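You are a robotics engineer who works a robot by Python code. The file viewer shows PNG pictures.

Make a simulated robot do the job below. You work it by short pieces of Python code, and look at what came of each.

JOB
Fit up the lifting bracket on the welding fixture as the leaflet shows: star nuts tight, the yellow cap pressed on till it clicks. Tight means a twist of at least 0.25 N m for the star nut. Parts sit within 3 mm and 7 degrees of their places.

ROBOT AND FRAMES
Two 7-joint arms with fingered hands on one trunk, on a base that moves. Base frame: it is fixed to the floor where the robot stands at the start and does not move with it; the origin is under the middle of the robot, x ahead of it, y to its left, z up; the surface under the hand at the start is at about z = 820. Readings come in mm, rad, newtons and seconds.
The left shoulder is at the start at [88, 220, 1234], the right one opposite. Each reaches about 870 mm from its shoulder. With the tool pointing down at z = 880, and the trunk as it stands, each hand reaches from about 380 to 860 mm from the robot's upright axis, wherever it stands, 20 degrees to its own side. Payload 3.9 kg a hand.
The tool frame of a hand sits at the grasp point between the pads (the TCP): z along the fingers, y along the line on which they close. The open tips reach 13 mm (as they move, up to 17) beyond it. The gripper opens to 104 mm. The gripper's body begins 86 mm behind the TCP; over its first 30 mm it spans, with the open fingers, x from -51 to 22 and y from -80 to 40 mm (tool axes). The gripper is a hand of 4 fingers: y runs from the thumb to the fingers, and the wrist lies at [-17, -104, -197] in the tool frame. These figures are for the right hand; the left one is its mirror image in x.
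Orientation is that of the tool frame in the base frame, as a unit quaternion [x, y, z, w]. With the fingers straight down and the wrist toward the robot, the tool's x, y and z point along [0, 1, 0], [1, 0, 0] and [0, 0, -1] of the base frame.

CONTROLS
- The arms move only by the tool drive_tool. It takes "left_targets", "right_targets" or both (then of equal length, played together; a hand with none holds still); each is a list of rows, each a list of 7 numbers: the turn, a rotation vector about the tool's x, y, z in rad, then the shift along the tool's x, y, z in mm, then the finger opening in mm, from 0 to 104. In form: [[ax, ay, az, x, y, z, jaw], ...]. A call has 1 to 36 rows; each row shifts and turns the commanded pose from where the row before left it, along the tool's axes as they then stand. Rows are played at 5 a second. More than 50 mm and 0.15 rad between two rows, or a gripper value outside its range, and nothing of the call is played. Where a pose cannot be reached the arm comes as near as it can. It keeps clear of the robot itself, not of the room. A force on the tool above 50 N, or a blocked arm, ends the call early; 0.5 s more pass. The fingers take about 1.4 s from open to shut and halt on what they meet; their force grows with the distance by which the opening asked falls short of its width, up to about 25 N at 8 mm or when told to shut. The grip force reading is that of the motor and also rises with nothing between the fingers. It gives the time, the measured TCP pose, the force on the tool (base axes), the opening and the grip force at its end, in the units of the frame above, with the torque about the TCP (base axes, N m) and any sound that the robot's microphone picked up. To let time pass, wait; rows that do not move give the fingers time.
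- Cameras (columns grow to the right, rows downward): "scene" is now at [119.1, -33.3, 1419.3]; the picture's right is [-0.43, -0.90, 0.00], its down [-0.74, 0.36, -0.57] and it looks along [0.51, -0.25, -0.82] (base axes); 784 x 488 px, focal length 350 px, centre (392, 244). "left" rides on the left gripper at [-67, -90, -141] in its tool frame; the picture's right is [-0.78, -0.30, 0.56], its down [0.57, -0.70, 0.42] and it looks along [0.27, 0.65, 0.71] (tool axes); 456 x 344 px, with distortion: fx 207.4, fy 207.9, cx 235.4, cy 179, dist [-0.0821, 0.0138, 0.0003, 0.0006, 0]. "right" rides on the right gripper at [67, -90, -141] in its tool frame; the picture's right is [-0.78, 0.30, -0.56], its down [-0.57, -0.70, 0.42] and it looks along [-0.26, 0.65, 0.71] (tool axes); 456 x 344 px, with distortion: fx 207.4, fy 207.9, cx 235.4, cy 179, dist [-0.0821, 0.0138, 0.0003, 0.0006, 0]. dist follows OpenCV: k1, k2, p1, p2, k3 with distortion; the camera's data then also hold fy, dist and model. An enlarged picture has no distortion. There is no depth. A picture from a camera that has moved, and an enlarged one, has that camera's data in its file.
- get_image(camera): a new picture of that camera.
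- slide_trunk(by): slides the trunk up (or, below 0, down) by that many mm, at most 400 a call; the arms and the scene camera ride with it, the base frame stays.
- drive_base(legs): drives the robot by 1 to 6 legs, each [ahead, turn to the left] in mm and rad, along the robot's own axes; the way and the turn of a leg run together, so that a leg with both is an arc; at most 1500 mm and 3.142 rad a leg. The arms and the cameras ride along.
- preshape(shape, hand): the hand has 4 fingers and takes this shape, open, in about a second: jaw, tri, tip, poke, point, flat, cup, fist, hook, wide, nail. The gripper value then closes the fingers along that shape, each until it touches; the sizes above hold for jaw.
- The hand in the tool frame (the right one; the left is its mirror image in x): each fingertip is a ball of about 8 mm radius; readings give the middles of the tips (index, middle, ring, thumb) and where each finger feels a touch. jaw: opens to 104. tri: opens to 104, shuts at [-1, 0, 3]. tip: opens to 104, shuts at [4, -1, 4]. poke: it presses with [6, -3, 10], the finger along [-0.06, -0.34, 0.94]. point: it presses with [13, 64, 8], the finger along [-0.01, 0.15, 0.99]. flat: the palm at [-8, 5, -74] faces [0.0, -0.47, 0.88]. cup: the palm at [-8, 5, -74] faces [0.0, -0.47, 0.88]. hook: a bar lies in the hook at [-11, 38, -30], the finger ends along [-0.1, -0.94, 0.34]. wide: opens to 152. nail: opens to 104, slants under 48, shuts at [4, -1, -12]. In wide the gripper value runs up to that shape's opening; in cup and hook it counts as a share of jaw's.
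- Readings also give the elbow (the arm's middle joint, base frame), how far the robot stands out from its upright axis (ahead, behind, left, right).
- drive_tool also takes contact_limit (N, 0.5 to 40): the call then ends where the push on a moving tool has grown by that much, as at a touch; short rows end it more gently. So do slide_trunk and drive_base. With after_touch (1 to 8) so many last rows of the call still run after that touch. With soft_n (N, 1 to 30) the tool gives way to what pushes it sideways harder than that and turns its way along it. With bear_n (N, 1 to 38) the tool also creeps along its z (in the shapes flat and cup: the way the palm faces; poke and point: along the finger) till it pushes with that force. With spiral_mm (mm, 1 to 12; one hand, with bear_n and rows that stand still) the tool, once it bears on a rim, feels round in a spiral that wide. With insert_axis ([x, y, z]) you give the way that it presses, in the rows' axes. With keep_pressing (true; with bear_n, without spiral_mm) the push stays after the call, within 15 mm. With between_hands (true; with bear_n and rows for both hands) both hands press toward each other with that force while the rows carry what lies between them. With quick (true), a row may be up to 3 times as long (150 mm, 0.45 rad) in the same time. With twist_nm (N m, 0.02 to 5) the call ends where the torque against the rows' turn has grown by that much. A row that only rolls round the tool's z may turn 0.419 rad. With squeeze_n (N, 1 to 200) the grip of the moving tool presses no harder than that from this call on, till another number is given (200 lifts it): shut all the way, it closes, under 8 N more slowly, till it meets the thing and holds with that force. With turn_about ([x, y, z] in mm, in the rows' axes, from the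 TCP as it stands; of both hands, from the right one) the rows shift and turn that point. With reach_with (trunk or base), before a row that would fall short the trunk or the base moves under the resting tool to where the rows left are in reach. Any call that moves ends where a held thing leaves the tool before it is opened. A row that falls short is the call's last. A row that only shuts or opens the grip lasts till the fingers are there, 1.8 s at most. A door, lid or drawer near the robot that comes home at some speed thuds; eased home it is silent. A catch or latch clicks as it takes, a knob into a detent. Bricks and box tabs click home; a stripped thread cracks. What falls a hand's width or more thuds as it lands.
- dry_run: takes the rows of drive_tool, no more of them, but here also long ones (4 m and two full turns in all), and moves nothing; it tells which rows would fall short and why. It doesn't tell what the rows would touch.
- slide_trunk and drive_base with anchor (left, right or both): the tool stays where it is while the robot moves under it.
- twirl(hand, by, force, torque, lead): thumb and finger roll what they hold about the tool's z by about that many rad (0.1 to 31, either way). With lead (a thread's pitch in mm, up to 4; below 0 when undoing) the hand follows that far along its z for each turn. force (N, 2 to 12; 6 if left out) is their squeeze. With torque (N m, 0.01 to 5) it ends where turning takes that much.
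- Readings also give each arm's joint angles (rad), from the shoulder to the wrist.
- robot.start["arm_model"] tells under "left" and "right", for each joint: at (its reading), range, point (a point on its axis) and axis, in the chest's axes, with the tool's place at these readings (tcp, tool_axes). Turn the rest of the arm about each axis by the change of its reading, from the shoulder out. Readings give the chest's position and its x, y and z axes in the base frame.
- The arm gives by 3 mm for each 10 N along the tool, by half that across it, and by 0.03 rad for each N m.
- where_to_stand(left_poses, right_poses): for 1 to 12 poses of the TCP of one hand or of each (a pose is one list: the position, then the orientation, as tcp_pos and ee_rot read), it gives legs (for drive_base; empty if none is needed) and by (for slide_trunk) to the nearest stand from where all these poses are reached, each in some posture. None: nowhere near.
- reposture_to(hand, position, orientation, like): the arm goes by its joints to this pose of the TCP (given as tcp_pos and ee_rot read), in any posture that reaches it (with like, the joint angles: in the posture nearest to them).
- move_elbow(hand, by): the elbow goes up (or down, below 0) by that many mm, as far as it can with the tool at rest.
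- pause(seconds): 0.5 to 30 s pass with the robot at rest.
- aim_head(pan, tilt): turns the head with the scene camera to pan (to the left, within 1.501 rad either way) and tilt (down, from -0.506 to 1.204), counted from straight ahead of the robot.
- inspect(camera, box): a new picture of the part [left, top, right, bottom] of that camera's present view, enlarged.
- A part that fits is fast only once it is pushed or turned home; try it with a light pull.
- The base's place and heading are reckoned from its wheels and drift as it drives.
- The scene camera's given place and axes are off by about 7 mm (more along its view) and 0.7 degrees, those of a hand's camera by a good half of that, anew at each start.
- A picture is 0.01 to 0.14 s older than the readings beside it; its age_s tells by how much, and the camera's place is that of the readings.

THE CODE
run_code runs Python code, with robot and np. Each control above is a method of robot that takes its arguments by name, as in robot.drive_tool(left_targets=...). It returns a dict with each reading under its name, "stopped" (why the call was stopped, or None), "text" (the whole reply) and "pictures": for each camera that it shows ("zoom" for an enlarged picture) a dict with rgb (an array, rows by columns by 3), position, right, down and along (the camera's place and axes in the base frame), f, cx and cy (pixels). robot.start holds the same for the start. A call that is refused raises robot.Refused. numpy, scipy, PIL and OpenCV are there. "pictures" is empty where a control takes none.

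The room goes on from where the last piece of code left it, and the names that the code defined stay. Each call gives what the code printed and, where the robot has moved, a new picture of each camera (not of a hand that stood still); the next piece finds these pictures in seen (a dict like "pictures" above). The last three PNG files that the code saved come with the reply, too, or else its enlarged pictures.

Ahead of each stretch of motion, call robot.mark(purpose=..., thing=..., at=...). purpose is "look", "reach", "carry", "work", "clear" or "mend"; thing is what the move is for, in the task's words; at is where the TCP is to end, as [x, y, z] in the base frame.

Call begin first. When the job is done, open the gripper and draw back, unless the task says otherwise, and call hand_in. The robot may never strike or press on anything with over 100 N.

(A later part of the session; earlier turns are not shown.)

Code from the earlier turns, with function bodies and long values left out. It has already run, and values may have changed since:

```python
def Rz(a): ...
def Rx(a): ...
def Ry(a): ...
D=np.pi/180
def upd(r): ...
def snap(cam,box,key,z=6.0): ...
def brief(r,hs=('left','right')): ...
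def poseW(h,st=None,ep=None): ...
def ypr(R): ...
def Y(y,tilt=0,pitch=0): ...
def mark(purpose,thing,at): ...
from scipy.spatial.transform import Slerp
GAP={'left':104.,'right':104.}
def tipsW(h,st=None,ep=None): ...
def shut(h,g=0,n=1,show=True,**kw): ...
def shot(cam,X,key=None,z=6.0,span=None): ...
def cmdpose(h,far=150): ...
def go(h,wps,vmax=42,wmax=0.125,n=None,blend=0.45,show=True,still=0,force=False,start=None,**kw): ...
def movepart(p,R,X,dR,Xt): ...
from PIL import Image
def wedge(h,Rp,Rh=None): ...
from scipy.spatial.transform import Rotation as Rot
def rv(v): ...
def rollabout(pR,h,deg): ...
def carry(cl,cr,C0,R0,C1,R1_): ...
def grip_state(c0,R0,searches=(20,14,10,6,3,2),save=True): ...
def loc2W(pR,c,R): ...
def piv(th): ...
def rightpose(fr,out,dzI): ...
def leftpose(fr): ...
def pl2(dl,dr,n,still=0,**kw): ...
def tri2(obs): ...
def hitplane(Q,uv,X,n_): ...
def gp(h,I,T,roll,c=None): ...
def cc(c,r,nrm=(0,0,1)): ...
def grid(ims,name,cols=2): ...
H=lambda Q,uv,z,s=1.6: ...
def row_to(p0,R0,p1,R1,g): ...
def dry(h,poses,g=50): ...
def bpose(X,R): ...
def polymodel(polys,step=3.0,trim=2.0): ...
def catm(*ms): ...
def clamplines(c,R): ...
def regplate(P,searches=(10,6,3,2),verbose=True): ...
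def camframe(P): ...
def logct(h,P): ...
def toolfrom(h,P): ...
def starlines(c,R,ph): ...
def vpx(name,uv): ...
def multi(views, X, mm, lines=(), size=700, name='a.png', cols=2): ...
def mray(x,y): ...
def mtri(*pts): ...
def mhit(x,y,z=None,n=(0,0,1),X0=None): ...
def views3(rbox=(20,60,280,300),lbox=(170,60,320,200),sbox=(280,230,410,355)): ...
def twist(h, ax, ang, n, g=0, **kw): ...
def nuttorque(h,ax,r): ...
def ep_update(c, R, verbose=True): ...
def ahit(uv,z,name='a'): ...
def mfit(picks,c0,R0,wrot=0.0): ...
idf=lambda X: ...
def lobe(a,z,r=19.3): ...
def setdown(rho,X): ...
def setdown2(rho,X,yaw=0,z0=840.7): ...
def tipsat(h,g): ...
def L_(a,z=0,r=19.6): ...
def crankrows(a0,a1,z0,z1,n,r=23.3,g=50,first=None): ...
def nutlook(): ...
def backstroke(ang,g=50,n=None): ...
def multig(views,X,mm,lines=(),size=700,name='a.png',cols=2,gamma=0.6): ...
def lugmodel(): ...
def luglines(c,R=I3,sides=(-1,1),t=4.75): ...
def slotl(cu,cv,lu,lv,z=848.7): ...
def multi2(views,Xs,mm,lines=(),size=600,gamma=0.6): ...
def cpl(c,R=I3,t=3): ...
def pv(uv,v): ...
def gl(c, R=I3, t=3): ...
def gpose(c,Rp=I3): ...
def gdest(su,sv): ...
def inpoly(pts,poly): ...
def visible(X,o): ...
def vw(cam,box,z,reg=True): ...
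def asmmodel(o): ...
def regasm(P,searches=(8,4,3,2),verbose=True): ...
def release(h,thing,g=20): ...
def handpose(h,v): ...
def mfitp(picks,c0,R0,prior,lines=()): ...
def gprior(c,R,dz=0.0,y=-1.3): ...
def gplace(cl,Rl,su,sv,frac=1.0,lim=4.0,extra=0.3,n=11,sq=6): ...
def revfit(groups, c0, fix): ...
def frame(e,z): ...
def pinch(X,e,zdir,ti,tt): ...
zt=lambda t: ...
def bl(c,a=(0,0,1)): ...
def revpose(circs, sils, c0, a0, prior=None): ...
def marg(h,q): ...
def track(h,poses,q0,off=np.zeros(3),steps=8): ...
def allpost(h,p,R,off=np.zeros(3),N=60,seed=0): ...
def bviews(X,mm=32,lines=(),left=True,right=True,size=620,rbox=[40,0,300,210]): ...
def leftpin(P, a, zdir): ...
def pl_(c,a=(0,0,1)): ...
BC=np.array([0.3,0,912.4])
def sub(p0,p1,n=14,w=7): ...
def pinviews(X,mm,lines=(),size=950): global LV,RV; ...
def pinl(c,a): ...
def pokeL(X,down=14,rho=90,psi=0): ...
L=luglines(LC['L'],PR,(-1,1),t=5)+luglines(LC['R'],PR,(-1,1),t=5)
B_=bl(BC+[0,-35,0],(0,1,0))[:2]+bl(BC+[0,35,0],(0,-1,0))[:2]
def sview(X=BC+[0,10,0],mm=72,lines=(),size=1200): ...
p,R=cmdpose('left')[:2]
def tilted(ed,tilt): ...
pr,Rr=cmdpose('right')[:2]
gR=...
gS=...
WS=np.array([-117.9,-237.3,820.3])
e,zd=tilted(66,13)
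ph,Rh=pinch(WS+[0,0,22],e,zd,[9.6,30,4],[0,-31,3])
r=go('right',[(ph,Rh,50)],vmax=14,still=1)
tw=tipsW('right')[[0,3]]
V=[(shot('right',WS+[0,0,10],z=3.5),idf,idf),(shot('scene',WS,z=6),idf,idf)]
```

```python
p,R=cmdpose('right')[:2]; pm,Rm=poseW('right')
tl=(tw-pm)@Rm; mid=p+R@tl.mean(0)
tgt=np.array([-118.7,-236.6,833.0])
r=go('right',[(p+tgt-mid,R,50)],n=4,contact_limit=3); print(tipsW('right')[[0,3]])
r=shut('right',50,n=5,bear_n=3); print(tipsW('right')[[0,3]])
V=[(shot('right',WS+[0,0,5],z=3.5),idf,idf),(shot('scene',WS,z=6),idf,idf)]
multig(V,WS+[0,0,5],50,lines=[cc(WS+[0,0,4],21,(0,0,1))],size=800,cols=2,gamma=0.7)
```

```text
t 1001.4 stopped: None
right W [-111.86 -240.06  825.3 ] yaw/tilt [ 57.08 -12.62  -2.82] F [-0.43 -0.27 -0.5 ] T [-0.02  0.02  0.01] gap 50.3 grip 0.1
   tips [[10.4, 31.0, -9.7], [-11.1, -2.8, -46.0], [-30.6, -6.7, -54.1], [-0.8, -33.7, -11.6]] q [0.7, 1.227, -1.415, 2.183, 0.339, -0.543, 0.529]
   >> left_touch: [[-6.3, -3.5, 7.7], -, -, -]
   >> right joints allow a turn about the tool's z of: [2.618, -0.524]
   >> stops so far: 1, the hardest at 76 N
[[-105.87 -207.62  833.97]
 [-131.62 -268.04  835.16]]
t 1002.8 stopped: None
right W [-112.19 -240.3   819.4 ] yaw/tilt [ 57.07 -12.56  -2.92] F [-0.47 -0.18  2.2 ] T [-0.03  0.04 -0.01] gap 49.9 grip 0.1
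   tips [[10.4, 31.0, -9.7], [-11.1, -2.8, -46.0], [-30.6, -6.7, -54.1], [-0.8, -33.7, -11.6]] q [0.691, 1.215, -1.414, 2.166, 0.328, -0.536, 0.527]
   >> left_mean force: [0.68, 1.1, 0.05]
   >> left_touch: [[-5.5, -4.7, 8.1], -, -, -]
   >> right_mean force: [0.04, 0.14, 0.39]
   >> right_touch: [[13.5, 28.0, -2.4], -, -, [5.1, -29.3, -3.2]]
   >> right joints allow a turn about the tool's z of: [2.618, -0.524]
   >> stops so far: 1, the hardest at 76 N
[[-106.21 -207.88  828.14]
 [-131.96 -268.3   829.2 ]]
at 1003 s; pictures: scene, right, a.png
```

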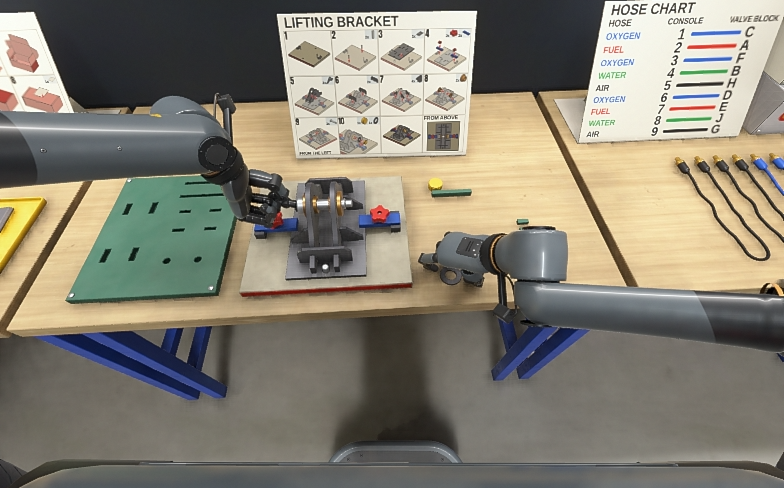

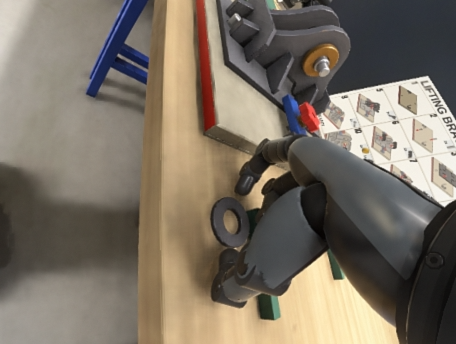

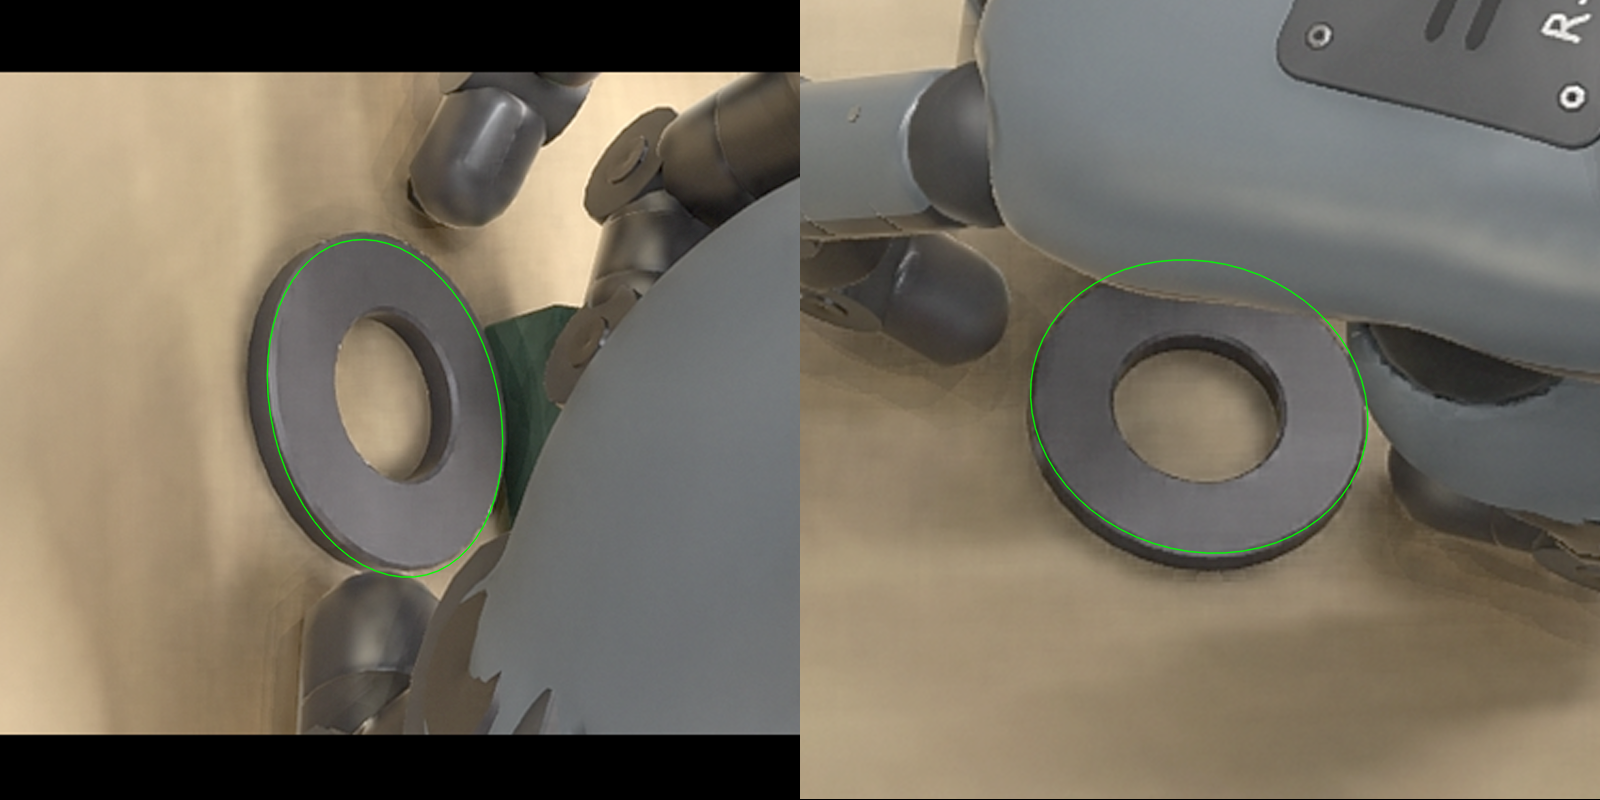

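```python
r=shut('right',0,n=6,squeeze_n=5,bear_n=3); print(tipsW('right')[[0,3]])
V=[(shot('right',WS+[0,0,5],z=3.5),idf,idf),(shot('scene',WS,z=6),idf,idf)]
multig(V,WS+[0,0,5],50,lines=[cc(WS+[0,0,4],21,(0,0,1))],size=800,cols=2,gamma=0.7)
```

```text
t 1004.5 stopped: None
right W [-111.65 -238.91  819.1 ] yaw/tilt [ 57.06 -12.67  -2.98] F [-0.7 -0.7  4.6] T [0.03 0.03 0.  ] gap 35.1 grip 5.2
   tips [[9.0, 24.4, -12.1], [-11.0, -2.7, -51.4], [-30.1, -7.6, -60.2], [-0.5, -27.4, -12.7]] q [0.688, 1.21, -1.414, 2.161, 0.326, -0.532, 0.527]
   >> left_mean force: [0.54, 0.95, -0.19]
   >> left_touch: [[-6.0, -3.8, 7.5], -, -, -]
   >> right_mean force: [-0.09, 0.06, 1.53]
   >> right_touch: [[8.4, 19.5, -6.4], -, -, [4.7, -22.9, -4.7]]
   >> right joints allow a turn about the tool's z of: [2.618, -0.524]
   >> stops so far: 1, the hardest at 76 N
[[-108.57 -212.62  830.15]
 [-128.55 -261.36  830.2 ]]
at 1005 s; pictures: scene, right, a.png
```

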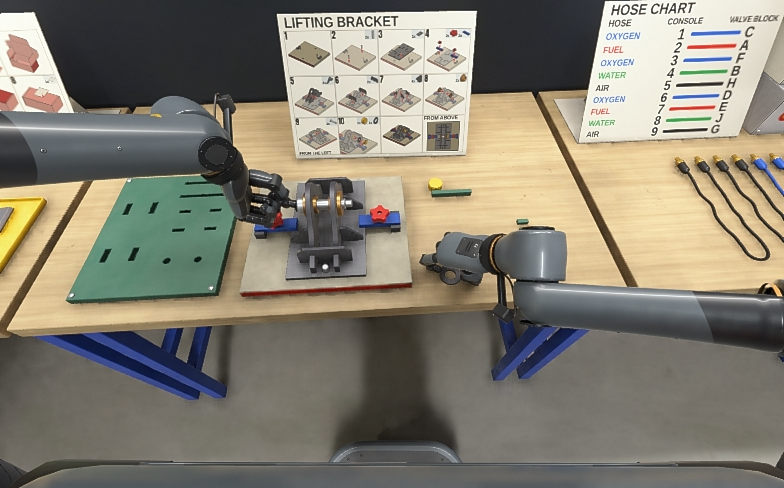

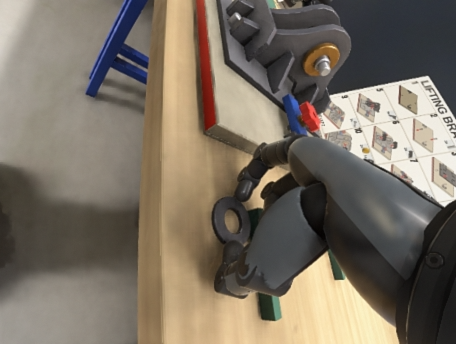

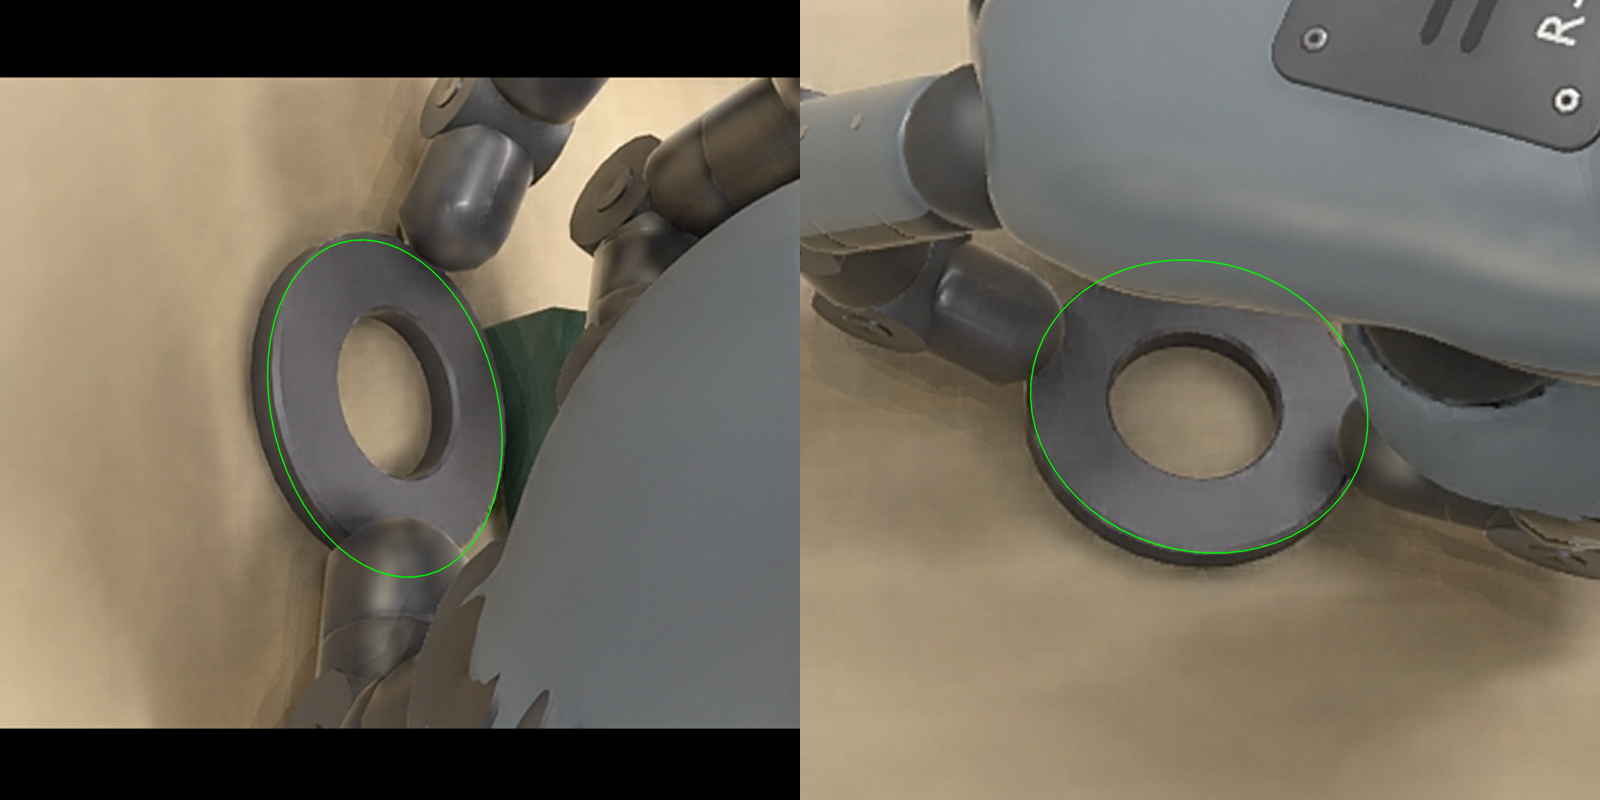

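```python
pm,Rm=poseW('right'); WIN=(Rm.T@(WS+[0.2,0.4,2]-pm),Rm.T@[0,0,-1.]); print(WIN)
p,R=cmdpose('right')[:2]; print(p)
mark('carry','washer',[0,-60,912])
r=go('right',[(p+[0,0,32],R,0)],n=5)
pm,Rm=poseW('right'); c=pm+Rm@WIN[0]; n_=Rm@WIN[1]
def wl_(c,n): n=np.array(n,float); c=np.array(c,float); return [cc(c+n*1.6,21,n),cc(c-n*1.6,21,n),cc(c-n*2,11,n)]
V=[(shot('right',c,z=3.5),idf,idf),(shot('scene',c,z=6),idf,idf)]
multig(V,c,45,lines=wl_(c,n_),size=800,cols=2,gamma=0.7)
```

```text
(array([ 5.32, -1.36, -4.55]), array([ 0.22, -0.05,  0.97]))
[-110.61 -239.56  817.29]
t 1006.0 stopped: None
right W [-111.32 -240.07  850.9 ] yaw/tilt [ 57.08 -12.62  -2.82] F [ 0.26 -0.12 -1.  ] T [-0.01 -0.    0.  ] gap 34.4 grip 5.0
   tips [[8.7, 24.3, -11.0], [-11.0, -3.2, -56.2], [-29.9, -5.1, -62.9], [-0.5, -27.4, -12.7]] q [0.745, 1.267, -1.407, 2.241, 0.403, -0.567, 0.515]
   >> left_touch: [[-6.4, -3.9, 8.4], -, -, -]
   >> right_touch: [[8.1, 19.6, -5.0], -, -, [4.4, -22.3, -4.7]]
   >> right joints allow a turn about the tool's z of: [2.443, -4.538]
   >> stops so far: 1, the hardest at 76 N
at 1006 s; pictures: scene, right, a.png
```

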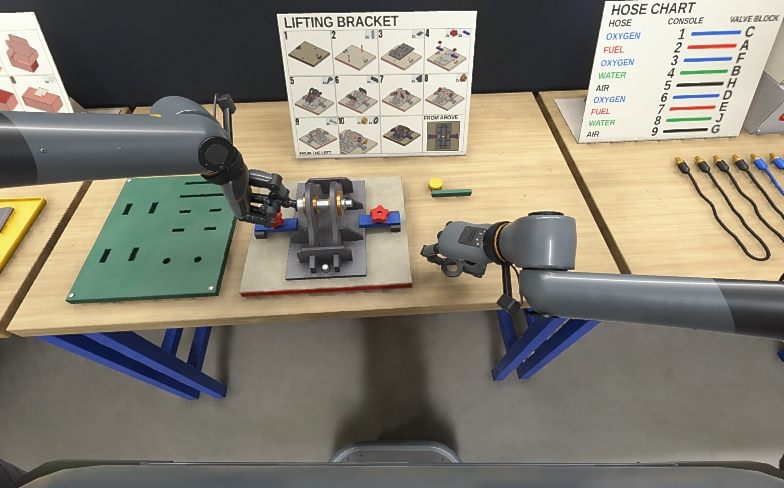

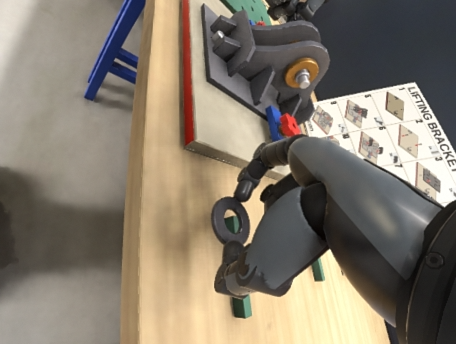

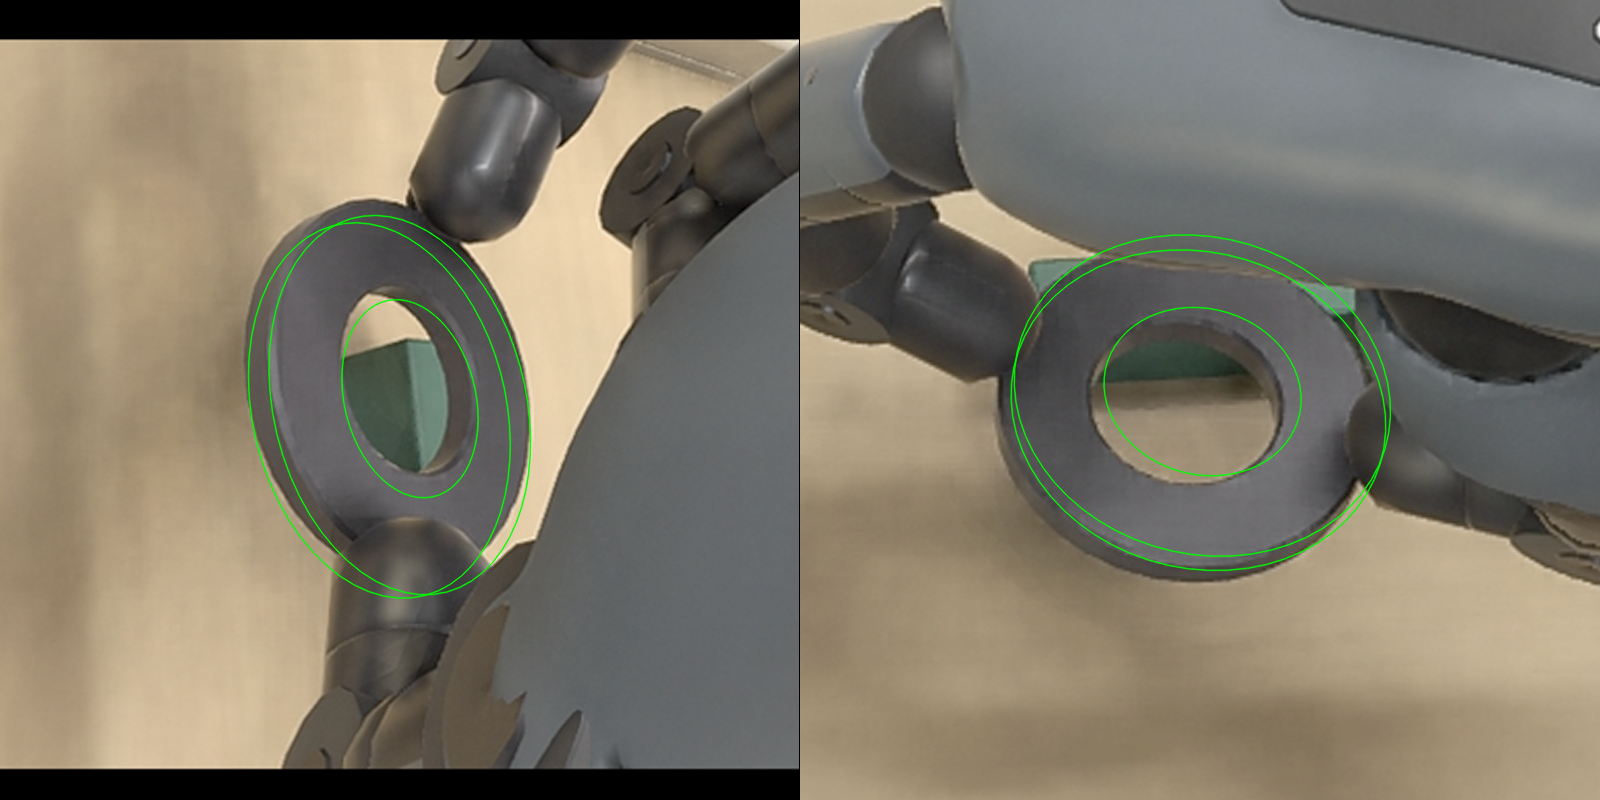

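```python
WIN=(np.array([5.3,0.4,-4.5]),WIN[1])
tiR,ttR=[8.7,24.3,-11.6],[-0.5,-27.4,-12.3]
def wpose(X,tau):
    R=frame([1,0,0],zt(-tau*D))@frame(np.array(tiR)-ttR,[0,0,1]).T
    return np.array(X,float)-R@WIN[0],R
pw,Rw=wpose(BC+[0,-65,0],66); print(pw,ypr(Rw),Rw@WIN[1])
p,R=cmdpose('right')[:2]
sl=Slerp([0,1],Rot.from_matrix([R,Rw]))
wr=[(p+[10,20,65],sl(0.25).as_matrix(),0),(pw+[-10,-35,42],sl(0.92).as_matrix(),0),(pw+[0,-6,16],Rw,0),(pw,Rw,0)]
mark('carry','washer',pw)
r=go('right',wr,vmax=26,wmax=0.11)
pm,Rm=poseW('right'); c=pm+Rm@WIN[0]; n_=Rm@WIN[1]; print(c,n_)
V3=pinviews(BC+[0,-55,0],42,lines=wl_(c,n_)+pinl([0.4,47,912.4],(0,-1,0))[3:],size=950)
```

```text
[ -0.96 -62.97 905.86] [-23.74  64.21  20.83] [ 0.    0.98 -0.19]
t 1010.3 stopped: None
right W [ -1.02 -63.01 905.6 ] yaw/tilt [-23.34  64.63  20.37] F [-0.54  0.01  0.3 ] T [0.02 0.01 0.  ] gap 33.6 grip 5.0
   tips [[8.4, 22.8, -11.7], [-11.0, -3.2, -56.2], [-29.9, -5.1, -62.9], [-0.5, -27.4, -12.7]] q [0.422, 0.565, -0.894, 1.789, 0.506, -0.447, 1.625]
   >> right_touch: [[5.0, 18.8, -5.2], -, -, [3.1, -22.5, -4.6]]
   >> right joints allow a turn about the tool's z of: [2.443, -2.094]
   >> stops so far: 1, the hardest at 76 N
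[  0.2  -65.08 912.14] [ 0.    0.98 -0.19]
n 380 inl 0.91 c [  1.29   0.36 847.07] ypr [ 0.14 -0.11  0.18]
n 243 inl 0.89 c [  1.24  -1.01 846.84] ypr [ 0.21 -0.56 -0.06]
n 150 inl 0.89 c [  1.01   1.12 846.13] ypr [ 0.01 -0.04  0.05]
at 1010 s; pictures: scene, right, a.png
```

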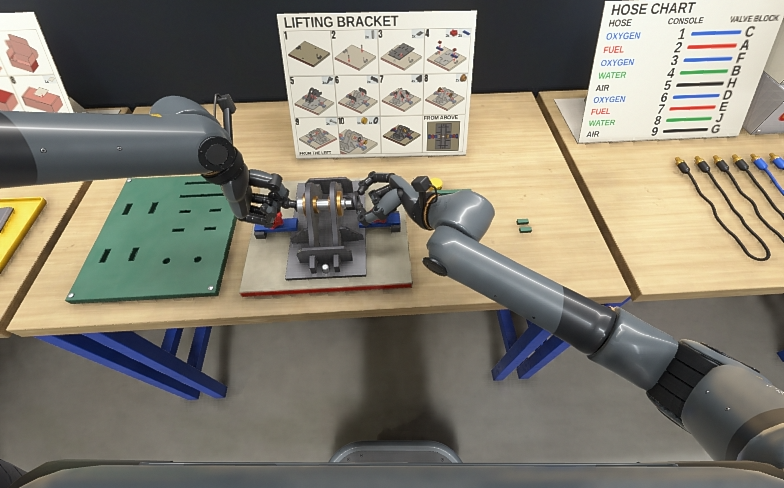

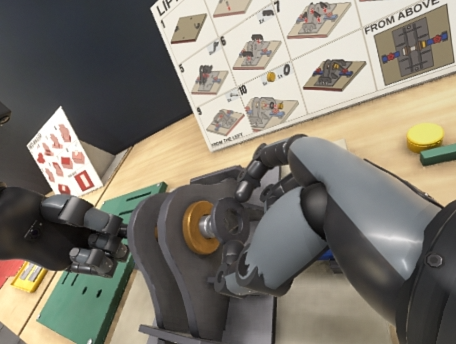

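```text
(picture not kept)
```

```python
fS=[(482,240),(476,320),(487,430),(512,530),(545,610)]; bS_=[(520,300),(530,420),(555,530)]; oS=[(610,300),(645,420),(660,520)]; iS=[(566,350),(572,440),(596,530),(600,350),(630,460),(638,540)]
oL=[(1330,785),(1440,826),(1570,785),(1680,670),(1716,570)]; fL=[(1370,770),(1450,775),(1560,735),(1660,630),(1695,520)]
fR=[(328,1350),(350,1260),(420,1190),(345,1490),(400,1590)]; bR_=[(375,1350),(400,1250),(460,1182),(400,1490)]; oR=[(716,1420),(690,1310),(705,1560)]; iR=[(460,1380),(480,1300),(540,1274),(620,1330),(648,1440),(600,1530),(490,1490)]
cw,nw=revpose([(21,1.5,fS+fR),(20.5,-2,bS_+bR_),(21,-1.5,oS+oL+oR),(11,-2,iS+iR),(20.5,2,fL)],[],c,n_)
cw2,nw2=revpose([(21,1.5,fS+fR),(20.5,-2,bS_+bR_),(21,-1.5,oS+oR),(11,-2,iS+iR)],[],c,n_)
cp_,ap_=revpose([(10,86.5,[(296,375),(292,440),(305,590),(270,1450),(285,1380),(290,1520)]),(7,99.3,[(440,404),(448,560)])],[(10,[(245,377),(290,375),(260,603),(300,601),(300,1347),(330,1565)]),(7,[(340,406),(430,403),(345,565),(440,561)])],[0.4,47,912.4],(0,-1,0),prior=lambda c_,a2:[50*a2[0],50*a2[2]])
multig(V3,BC+[0,-55,0],42,lines=wl_(cw,nw)+pinl(cp_,ap_)[3:],size=640,cols=3,gamma=0.7)
```

```text
c [ -1.  -64.4 916. ] a [ 0.02  0.97 -0.23] rms 0.39 max 0.96
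c [ -0.8 -64.2 915.6] a [ 0.02  0.97 -0.24] rms 0.39 max 0.83
c [ -0.   46.8 912. ] a [ 0. -1. -0.] rms 0.12 max 0.25
at 1010 s; pictures: a.png
```

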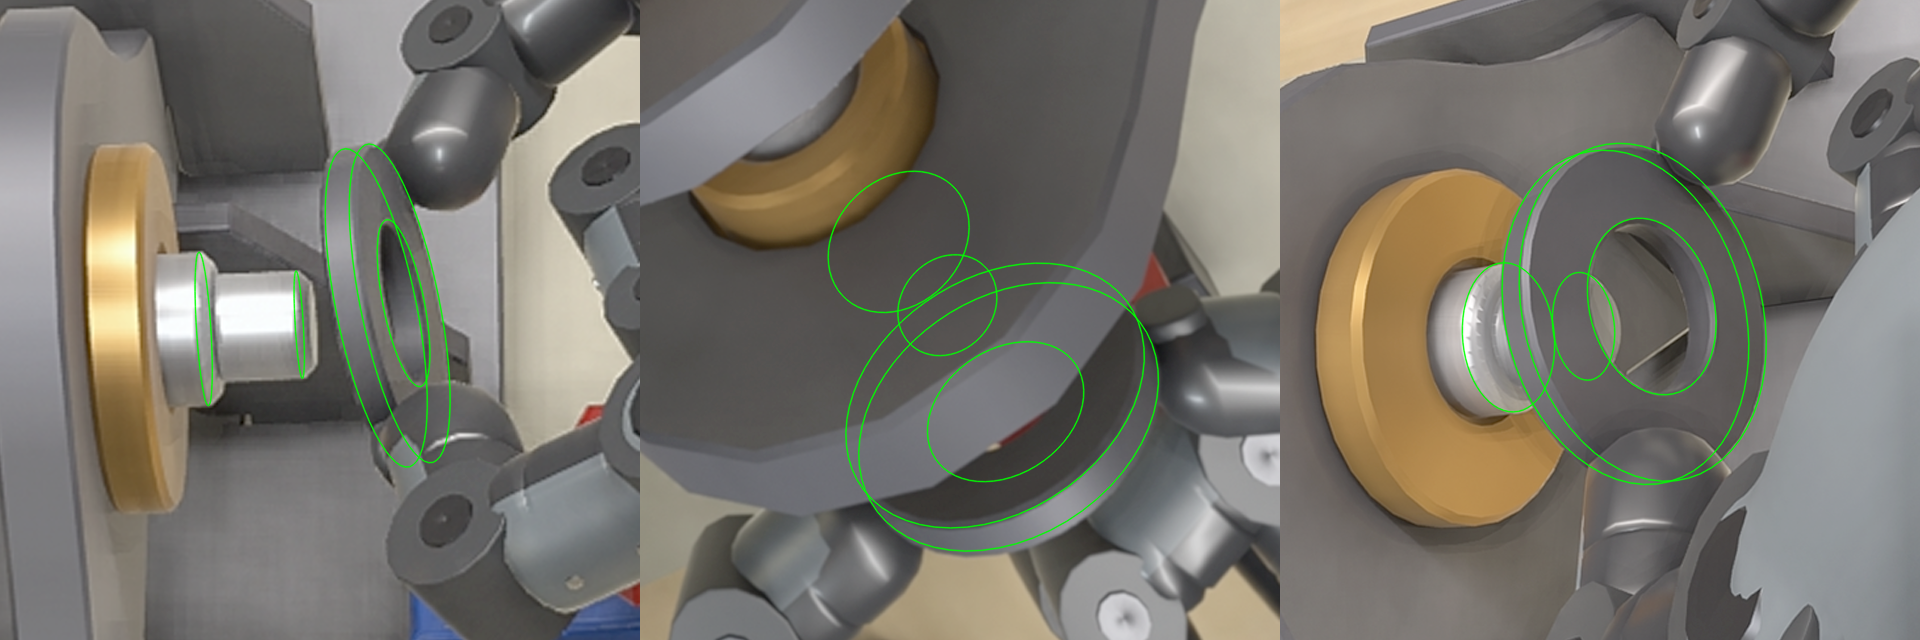

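```python
PA=np.array([0.1,0,912.2])
p,R=cmdpose('right')[:2]; Wc=np.array([-0.9,-64.3,915.8])
dR=Ry(-15*D)@Rz(1*D)@Rx(6.5*D); print(dR@nw, dR@R@[-1,0,0])
p1,R1=movepart(p,R,Wc,dR,PA+[0,-61,0]); print(ypr(R1))
mark('carry','washer',p1+[0,24,0])
r=go('right',[(p1,R1,0)],vmax=6,wmax=0.08,show=False); assert not r['stopped']
r=go('right',[(p1+[0,13,0],R1,0)],n=6,contact_limit=2.5)
cw=PA+[0,-48,0]; nw=dR@nw
V3=pinviews(BC+[0,-48,0],40,lines=wl_(cw,nw)+pinl(cp_,ap_)[3:],size=950)
```

```text
[ 0.04  0.99 -0.12] [ 0.08 -0.3  -0.95]
[ 14.92  72.14 -18.5 ]
Traceback (most recent call last):
  File "code339", line 6, in <module>
    r=go('right',[(p1,R1,0)],vmax=6,wmax=0.08,show=False); assert not r['stopped']
                                                                  ^^^^^^^^^^^^^^^^
AssertionError
at 1012 s; pictures: scene, right
```

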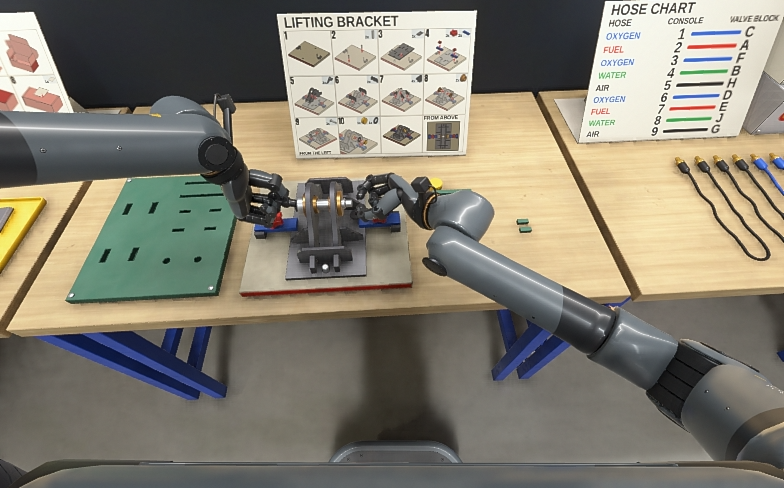

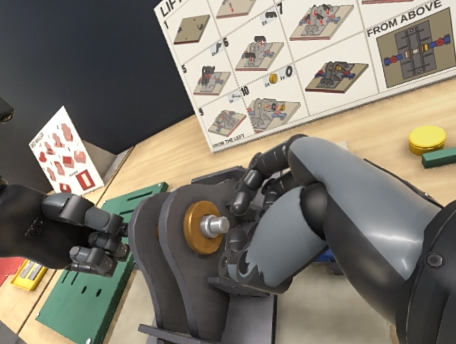

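```python
brief(r)
vS=vw('scene',[215,110,460,330],6)
multig([vS],[0,-60,860],120,size=1300,cols=1,gamma=0.6,name='b.png')
P1=snap('right',[100,120,400,344],'r3',z=4); P2=snap('left',[200,170,456,344],'l3',z=4)
multig([(P1,idf,idf),(P2,idf,idf)],[0,-60,870],90,size=900,cols=2,gamma=0.55)
```

```text
t 1011.2 stopped: stopped in row 3 (right hand): the held thing left the tool; the commanded pose is now the measured one
left W [ -7.29  55.51 916.5 ] yaw/tilt [92.77 -2.2  53.24] F [ 0.24 -0.34  0.2 ] T [ 0.04 -0.   -0.02] gap 0.0 grip 0.0
   tips [[-6.0, -3.0, 1.9], [10.8, -3.0, -45.5], [29.5, -7.3, -54.3], [-6.4, -3.9, -40.1]] q [1.433, 1.367, -1.731, 1.972, 1.765, -0.855, 2.442]
right W [ -1.41 -61.45 906.1 ] yaw/tilt [-21.56  64.6   18.75] F [0.63 0.03 1.  ] T [ 0.02  0.02 -0.01] gap 21.1 grip 0.2
   tips [[8.4, 14.6, -12.0], [-11.2, -2.4, -46.1], [-28.8, -6.7, -53.8], [0.6, -18.5, -13.4]] q [0.424, 0.565, -0.895, 1.785, 0.504, -0.438, 1.614]
   >> right joints allow a turn about the tool's z of: [2.618, -2.094]
   >> stops so far: 1, the hardest at 76 N
   >> stopped in row 3 (right hand): the held thing left the tool; the commanded pose is now the measured one
n 390 inl 0.92 c [  1.39   0.23 847.  ] ypr [ 0.15 -0.12  0.21]
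at 1012 s; pictures: b.png, a.png
```

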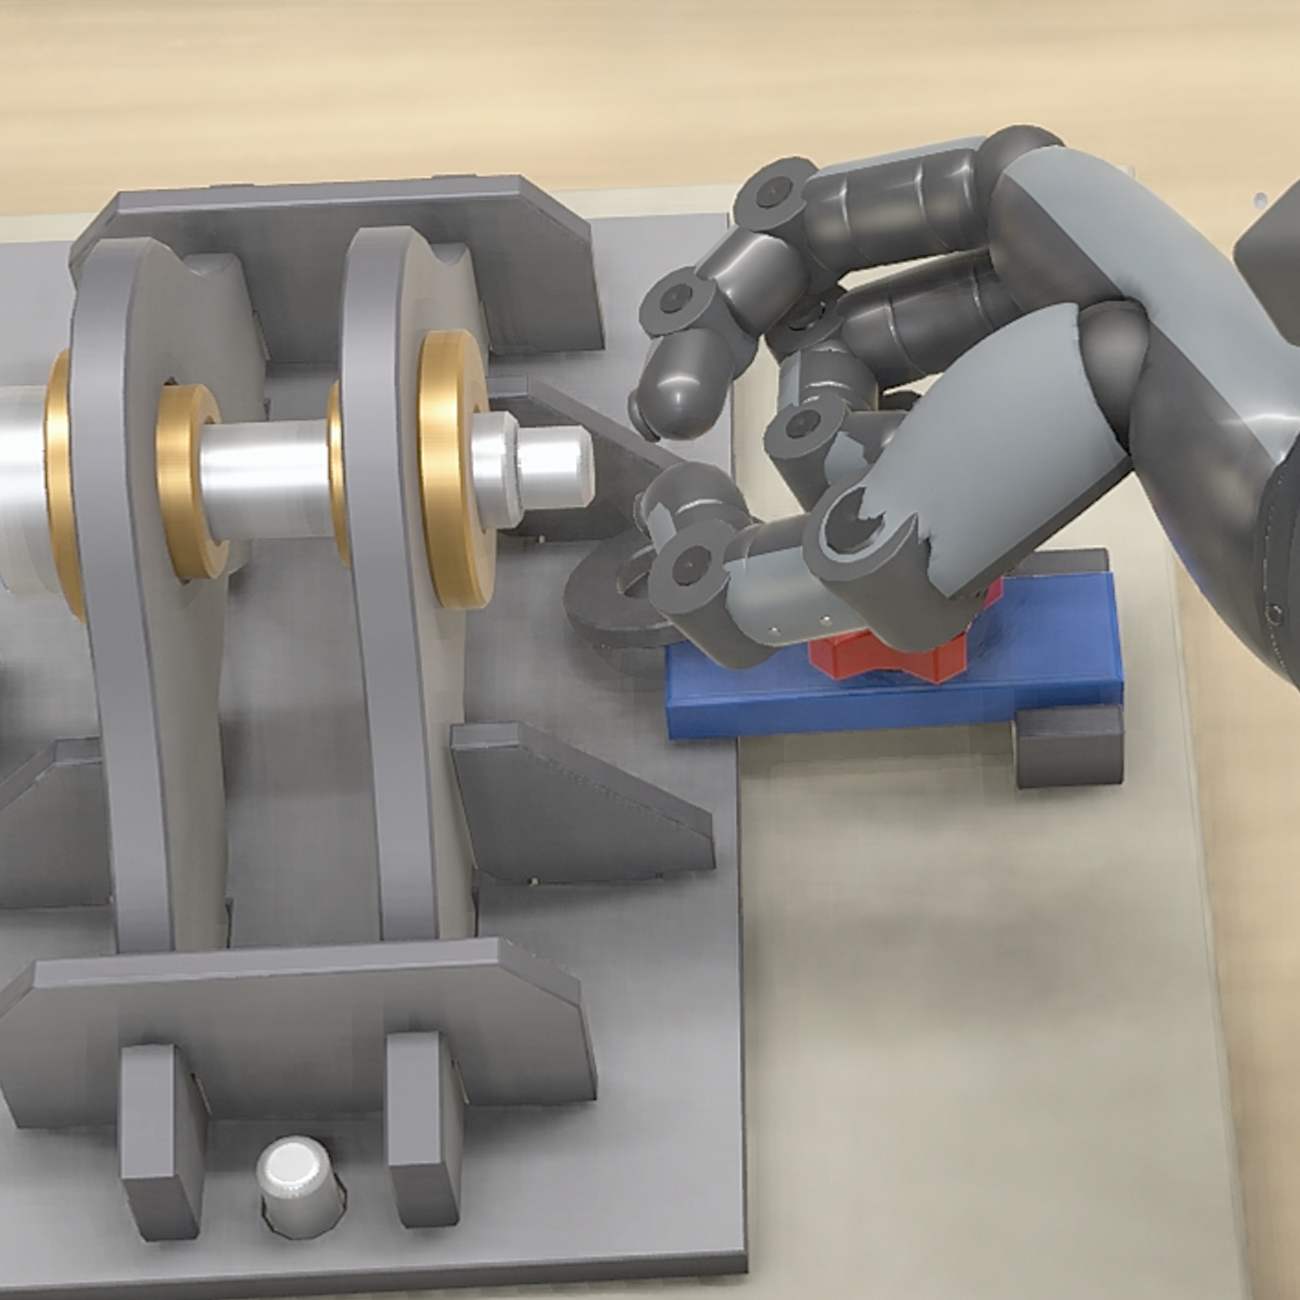

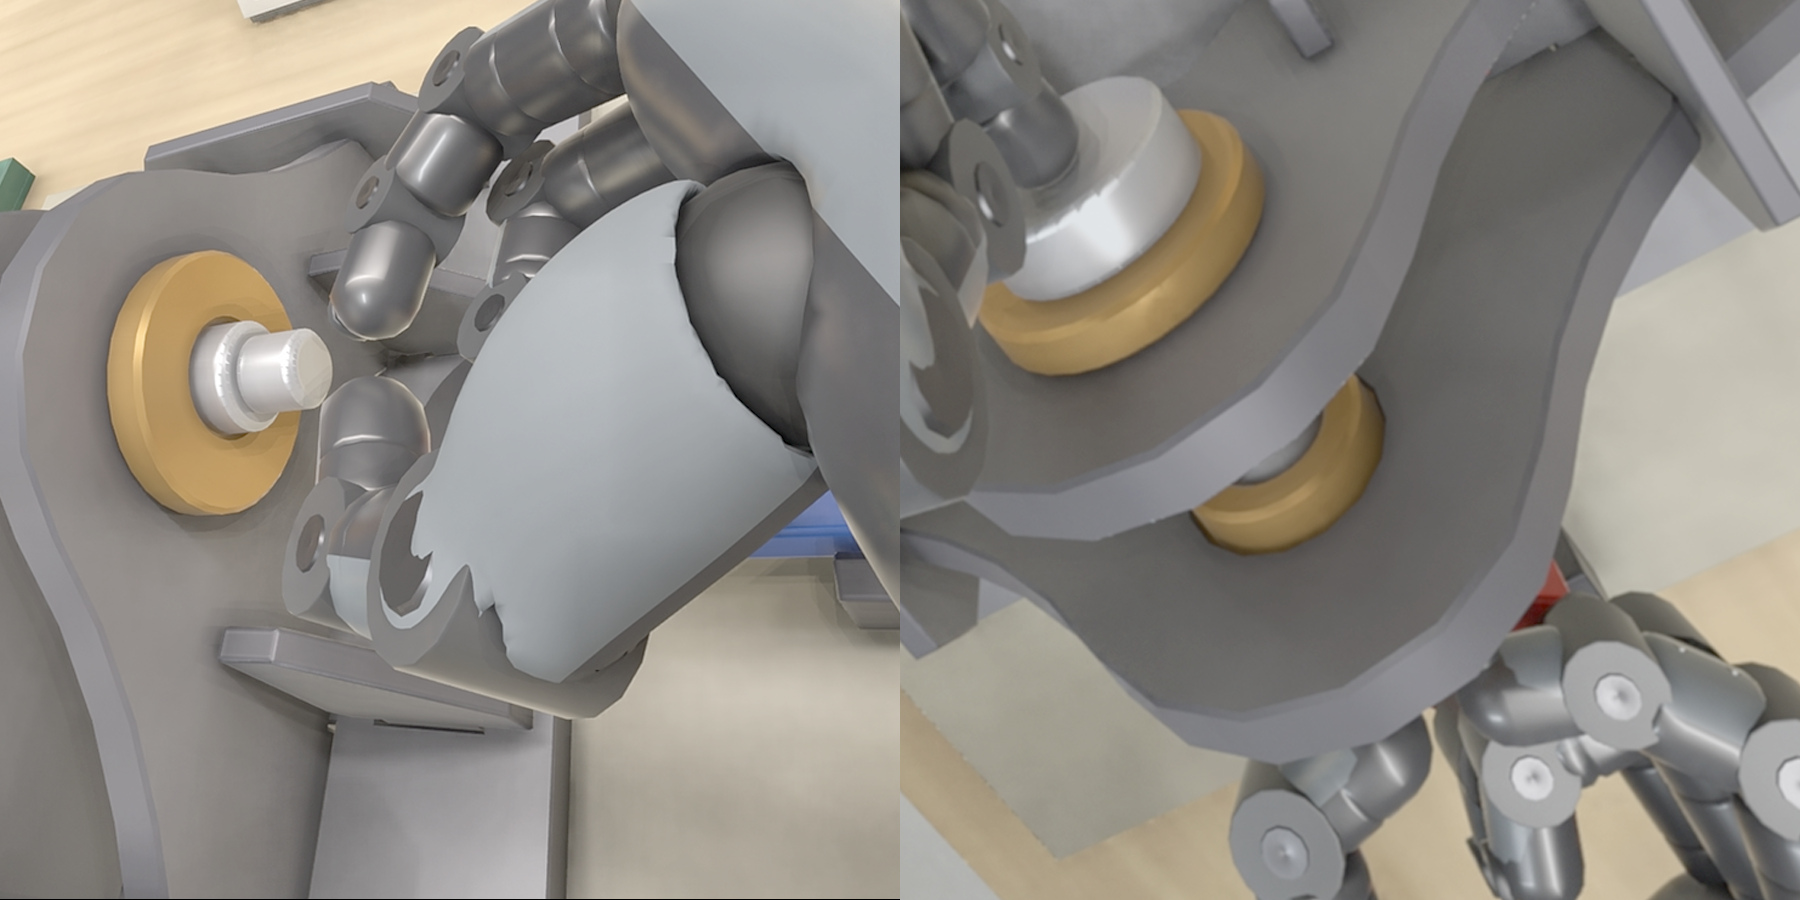

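```python
p,R=cmdpose('right')[:2]
mark('mend','washer',[10,-105,945])
r=go('right',[(p+[0,-15,28],R,40),(np.array([10,-105,945.]),Y(50,8,0),56)],vmax=20,wmax=0.14)
Xw=np.array([15,-68,858.])
vS=vw('scene',[215,110,460,330],6); RV=vw('right',[0,0,330,300],4)
V=[vS,(shot('right',RV[2](Xw),z=4),RV[1],RV[2])]
multig(V,Xw,55,size=950,cols=2,gamma=0.55)
```

```text
t 1015.1 stopped: None
right W [  10.89 -104.39  944.7 ] yaw/tilt [49.72  8.32  0.13] F [-0.09 -0.04  0.6 ] T [-0.   -0.02  0.02] gap 55.3 grip 0.0
   tips [[10.6, 35.2, -7.0], [-11.2, -2.4, -46.1], [-28.8, -6.7, -53.8], [-0.1, -36.4, -8.2]] q [1.306, 0.833, -1.396, 1.761, 1.391, -0.716, 0.353]
   >> left_touch: [[-6.8, -4.6, 8.0], -, -, -]
   >> right joints allow a turn about the tool's z of: [2.793, -1.571]
   >> stops so far: 1, the hardest at 76 N
n 391 inl 0.92 c [  1.27   0.18 847.14] ypr [ 0.15 -0.15  0.17]
n 300 inl 0.91 c [ -0.22   0.78 846.8 ] ypr [ 0.14 -0.02 -0.01]
at 1015 s; pictures: scene, right, a.png
```

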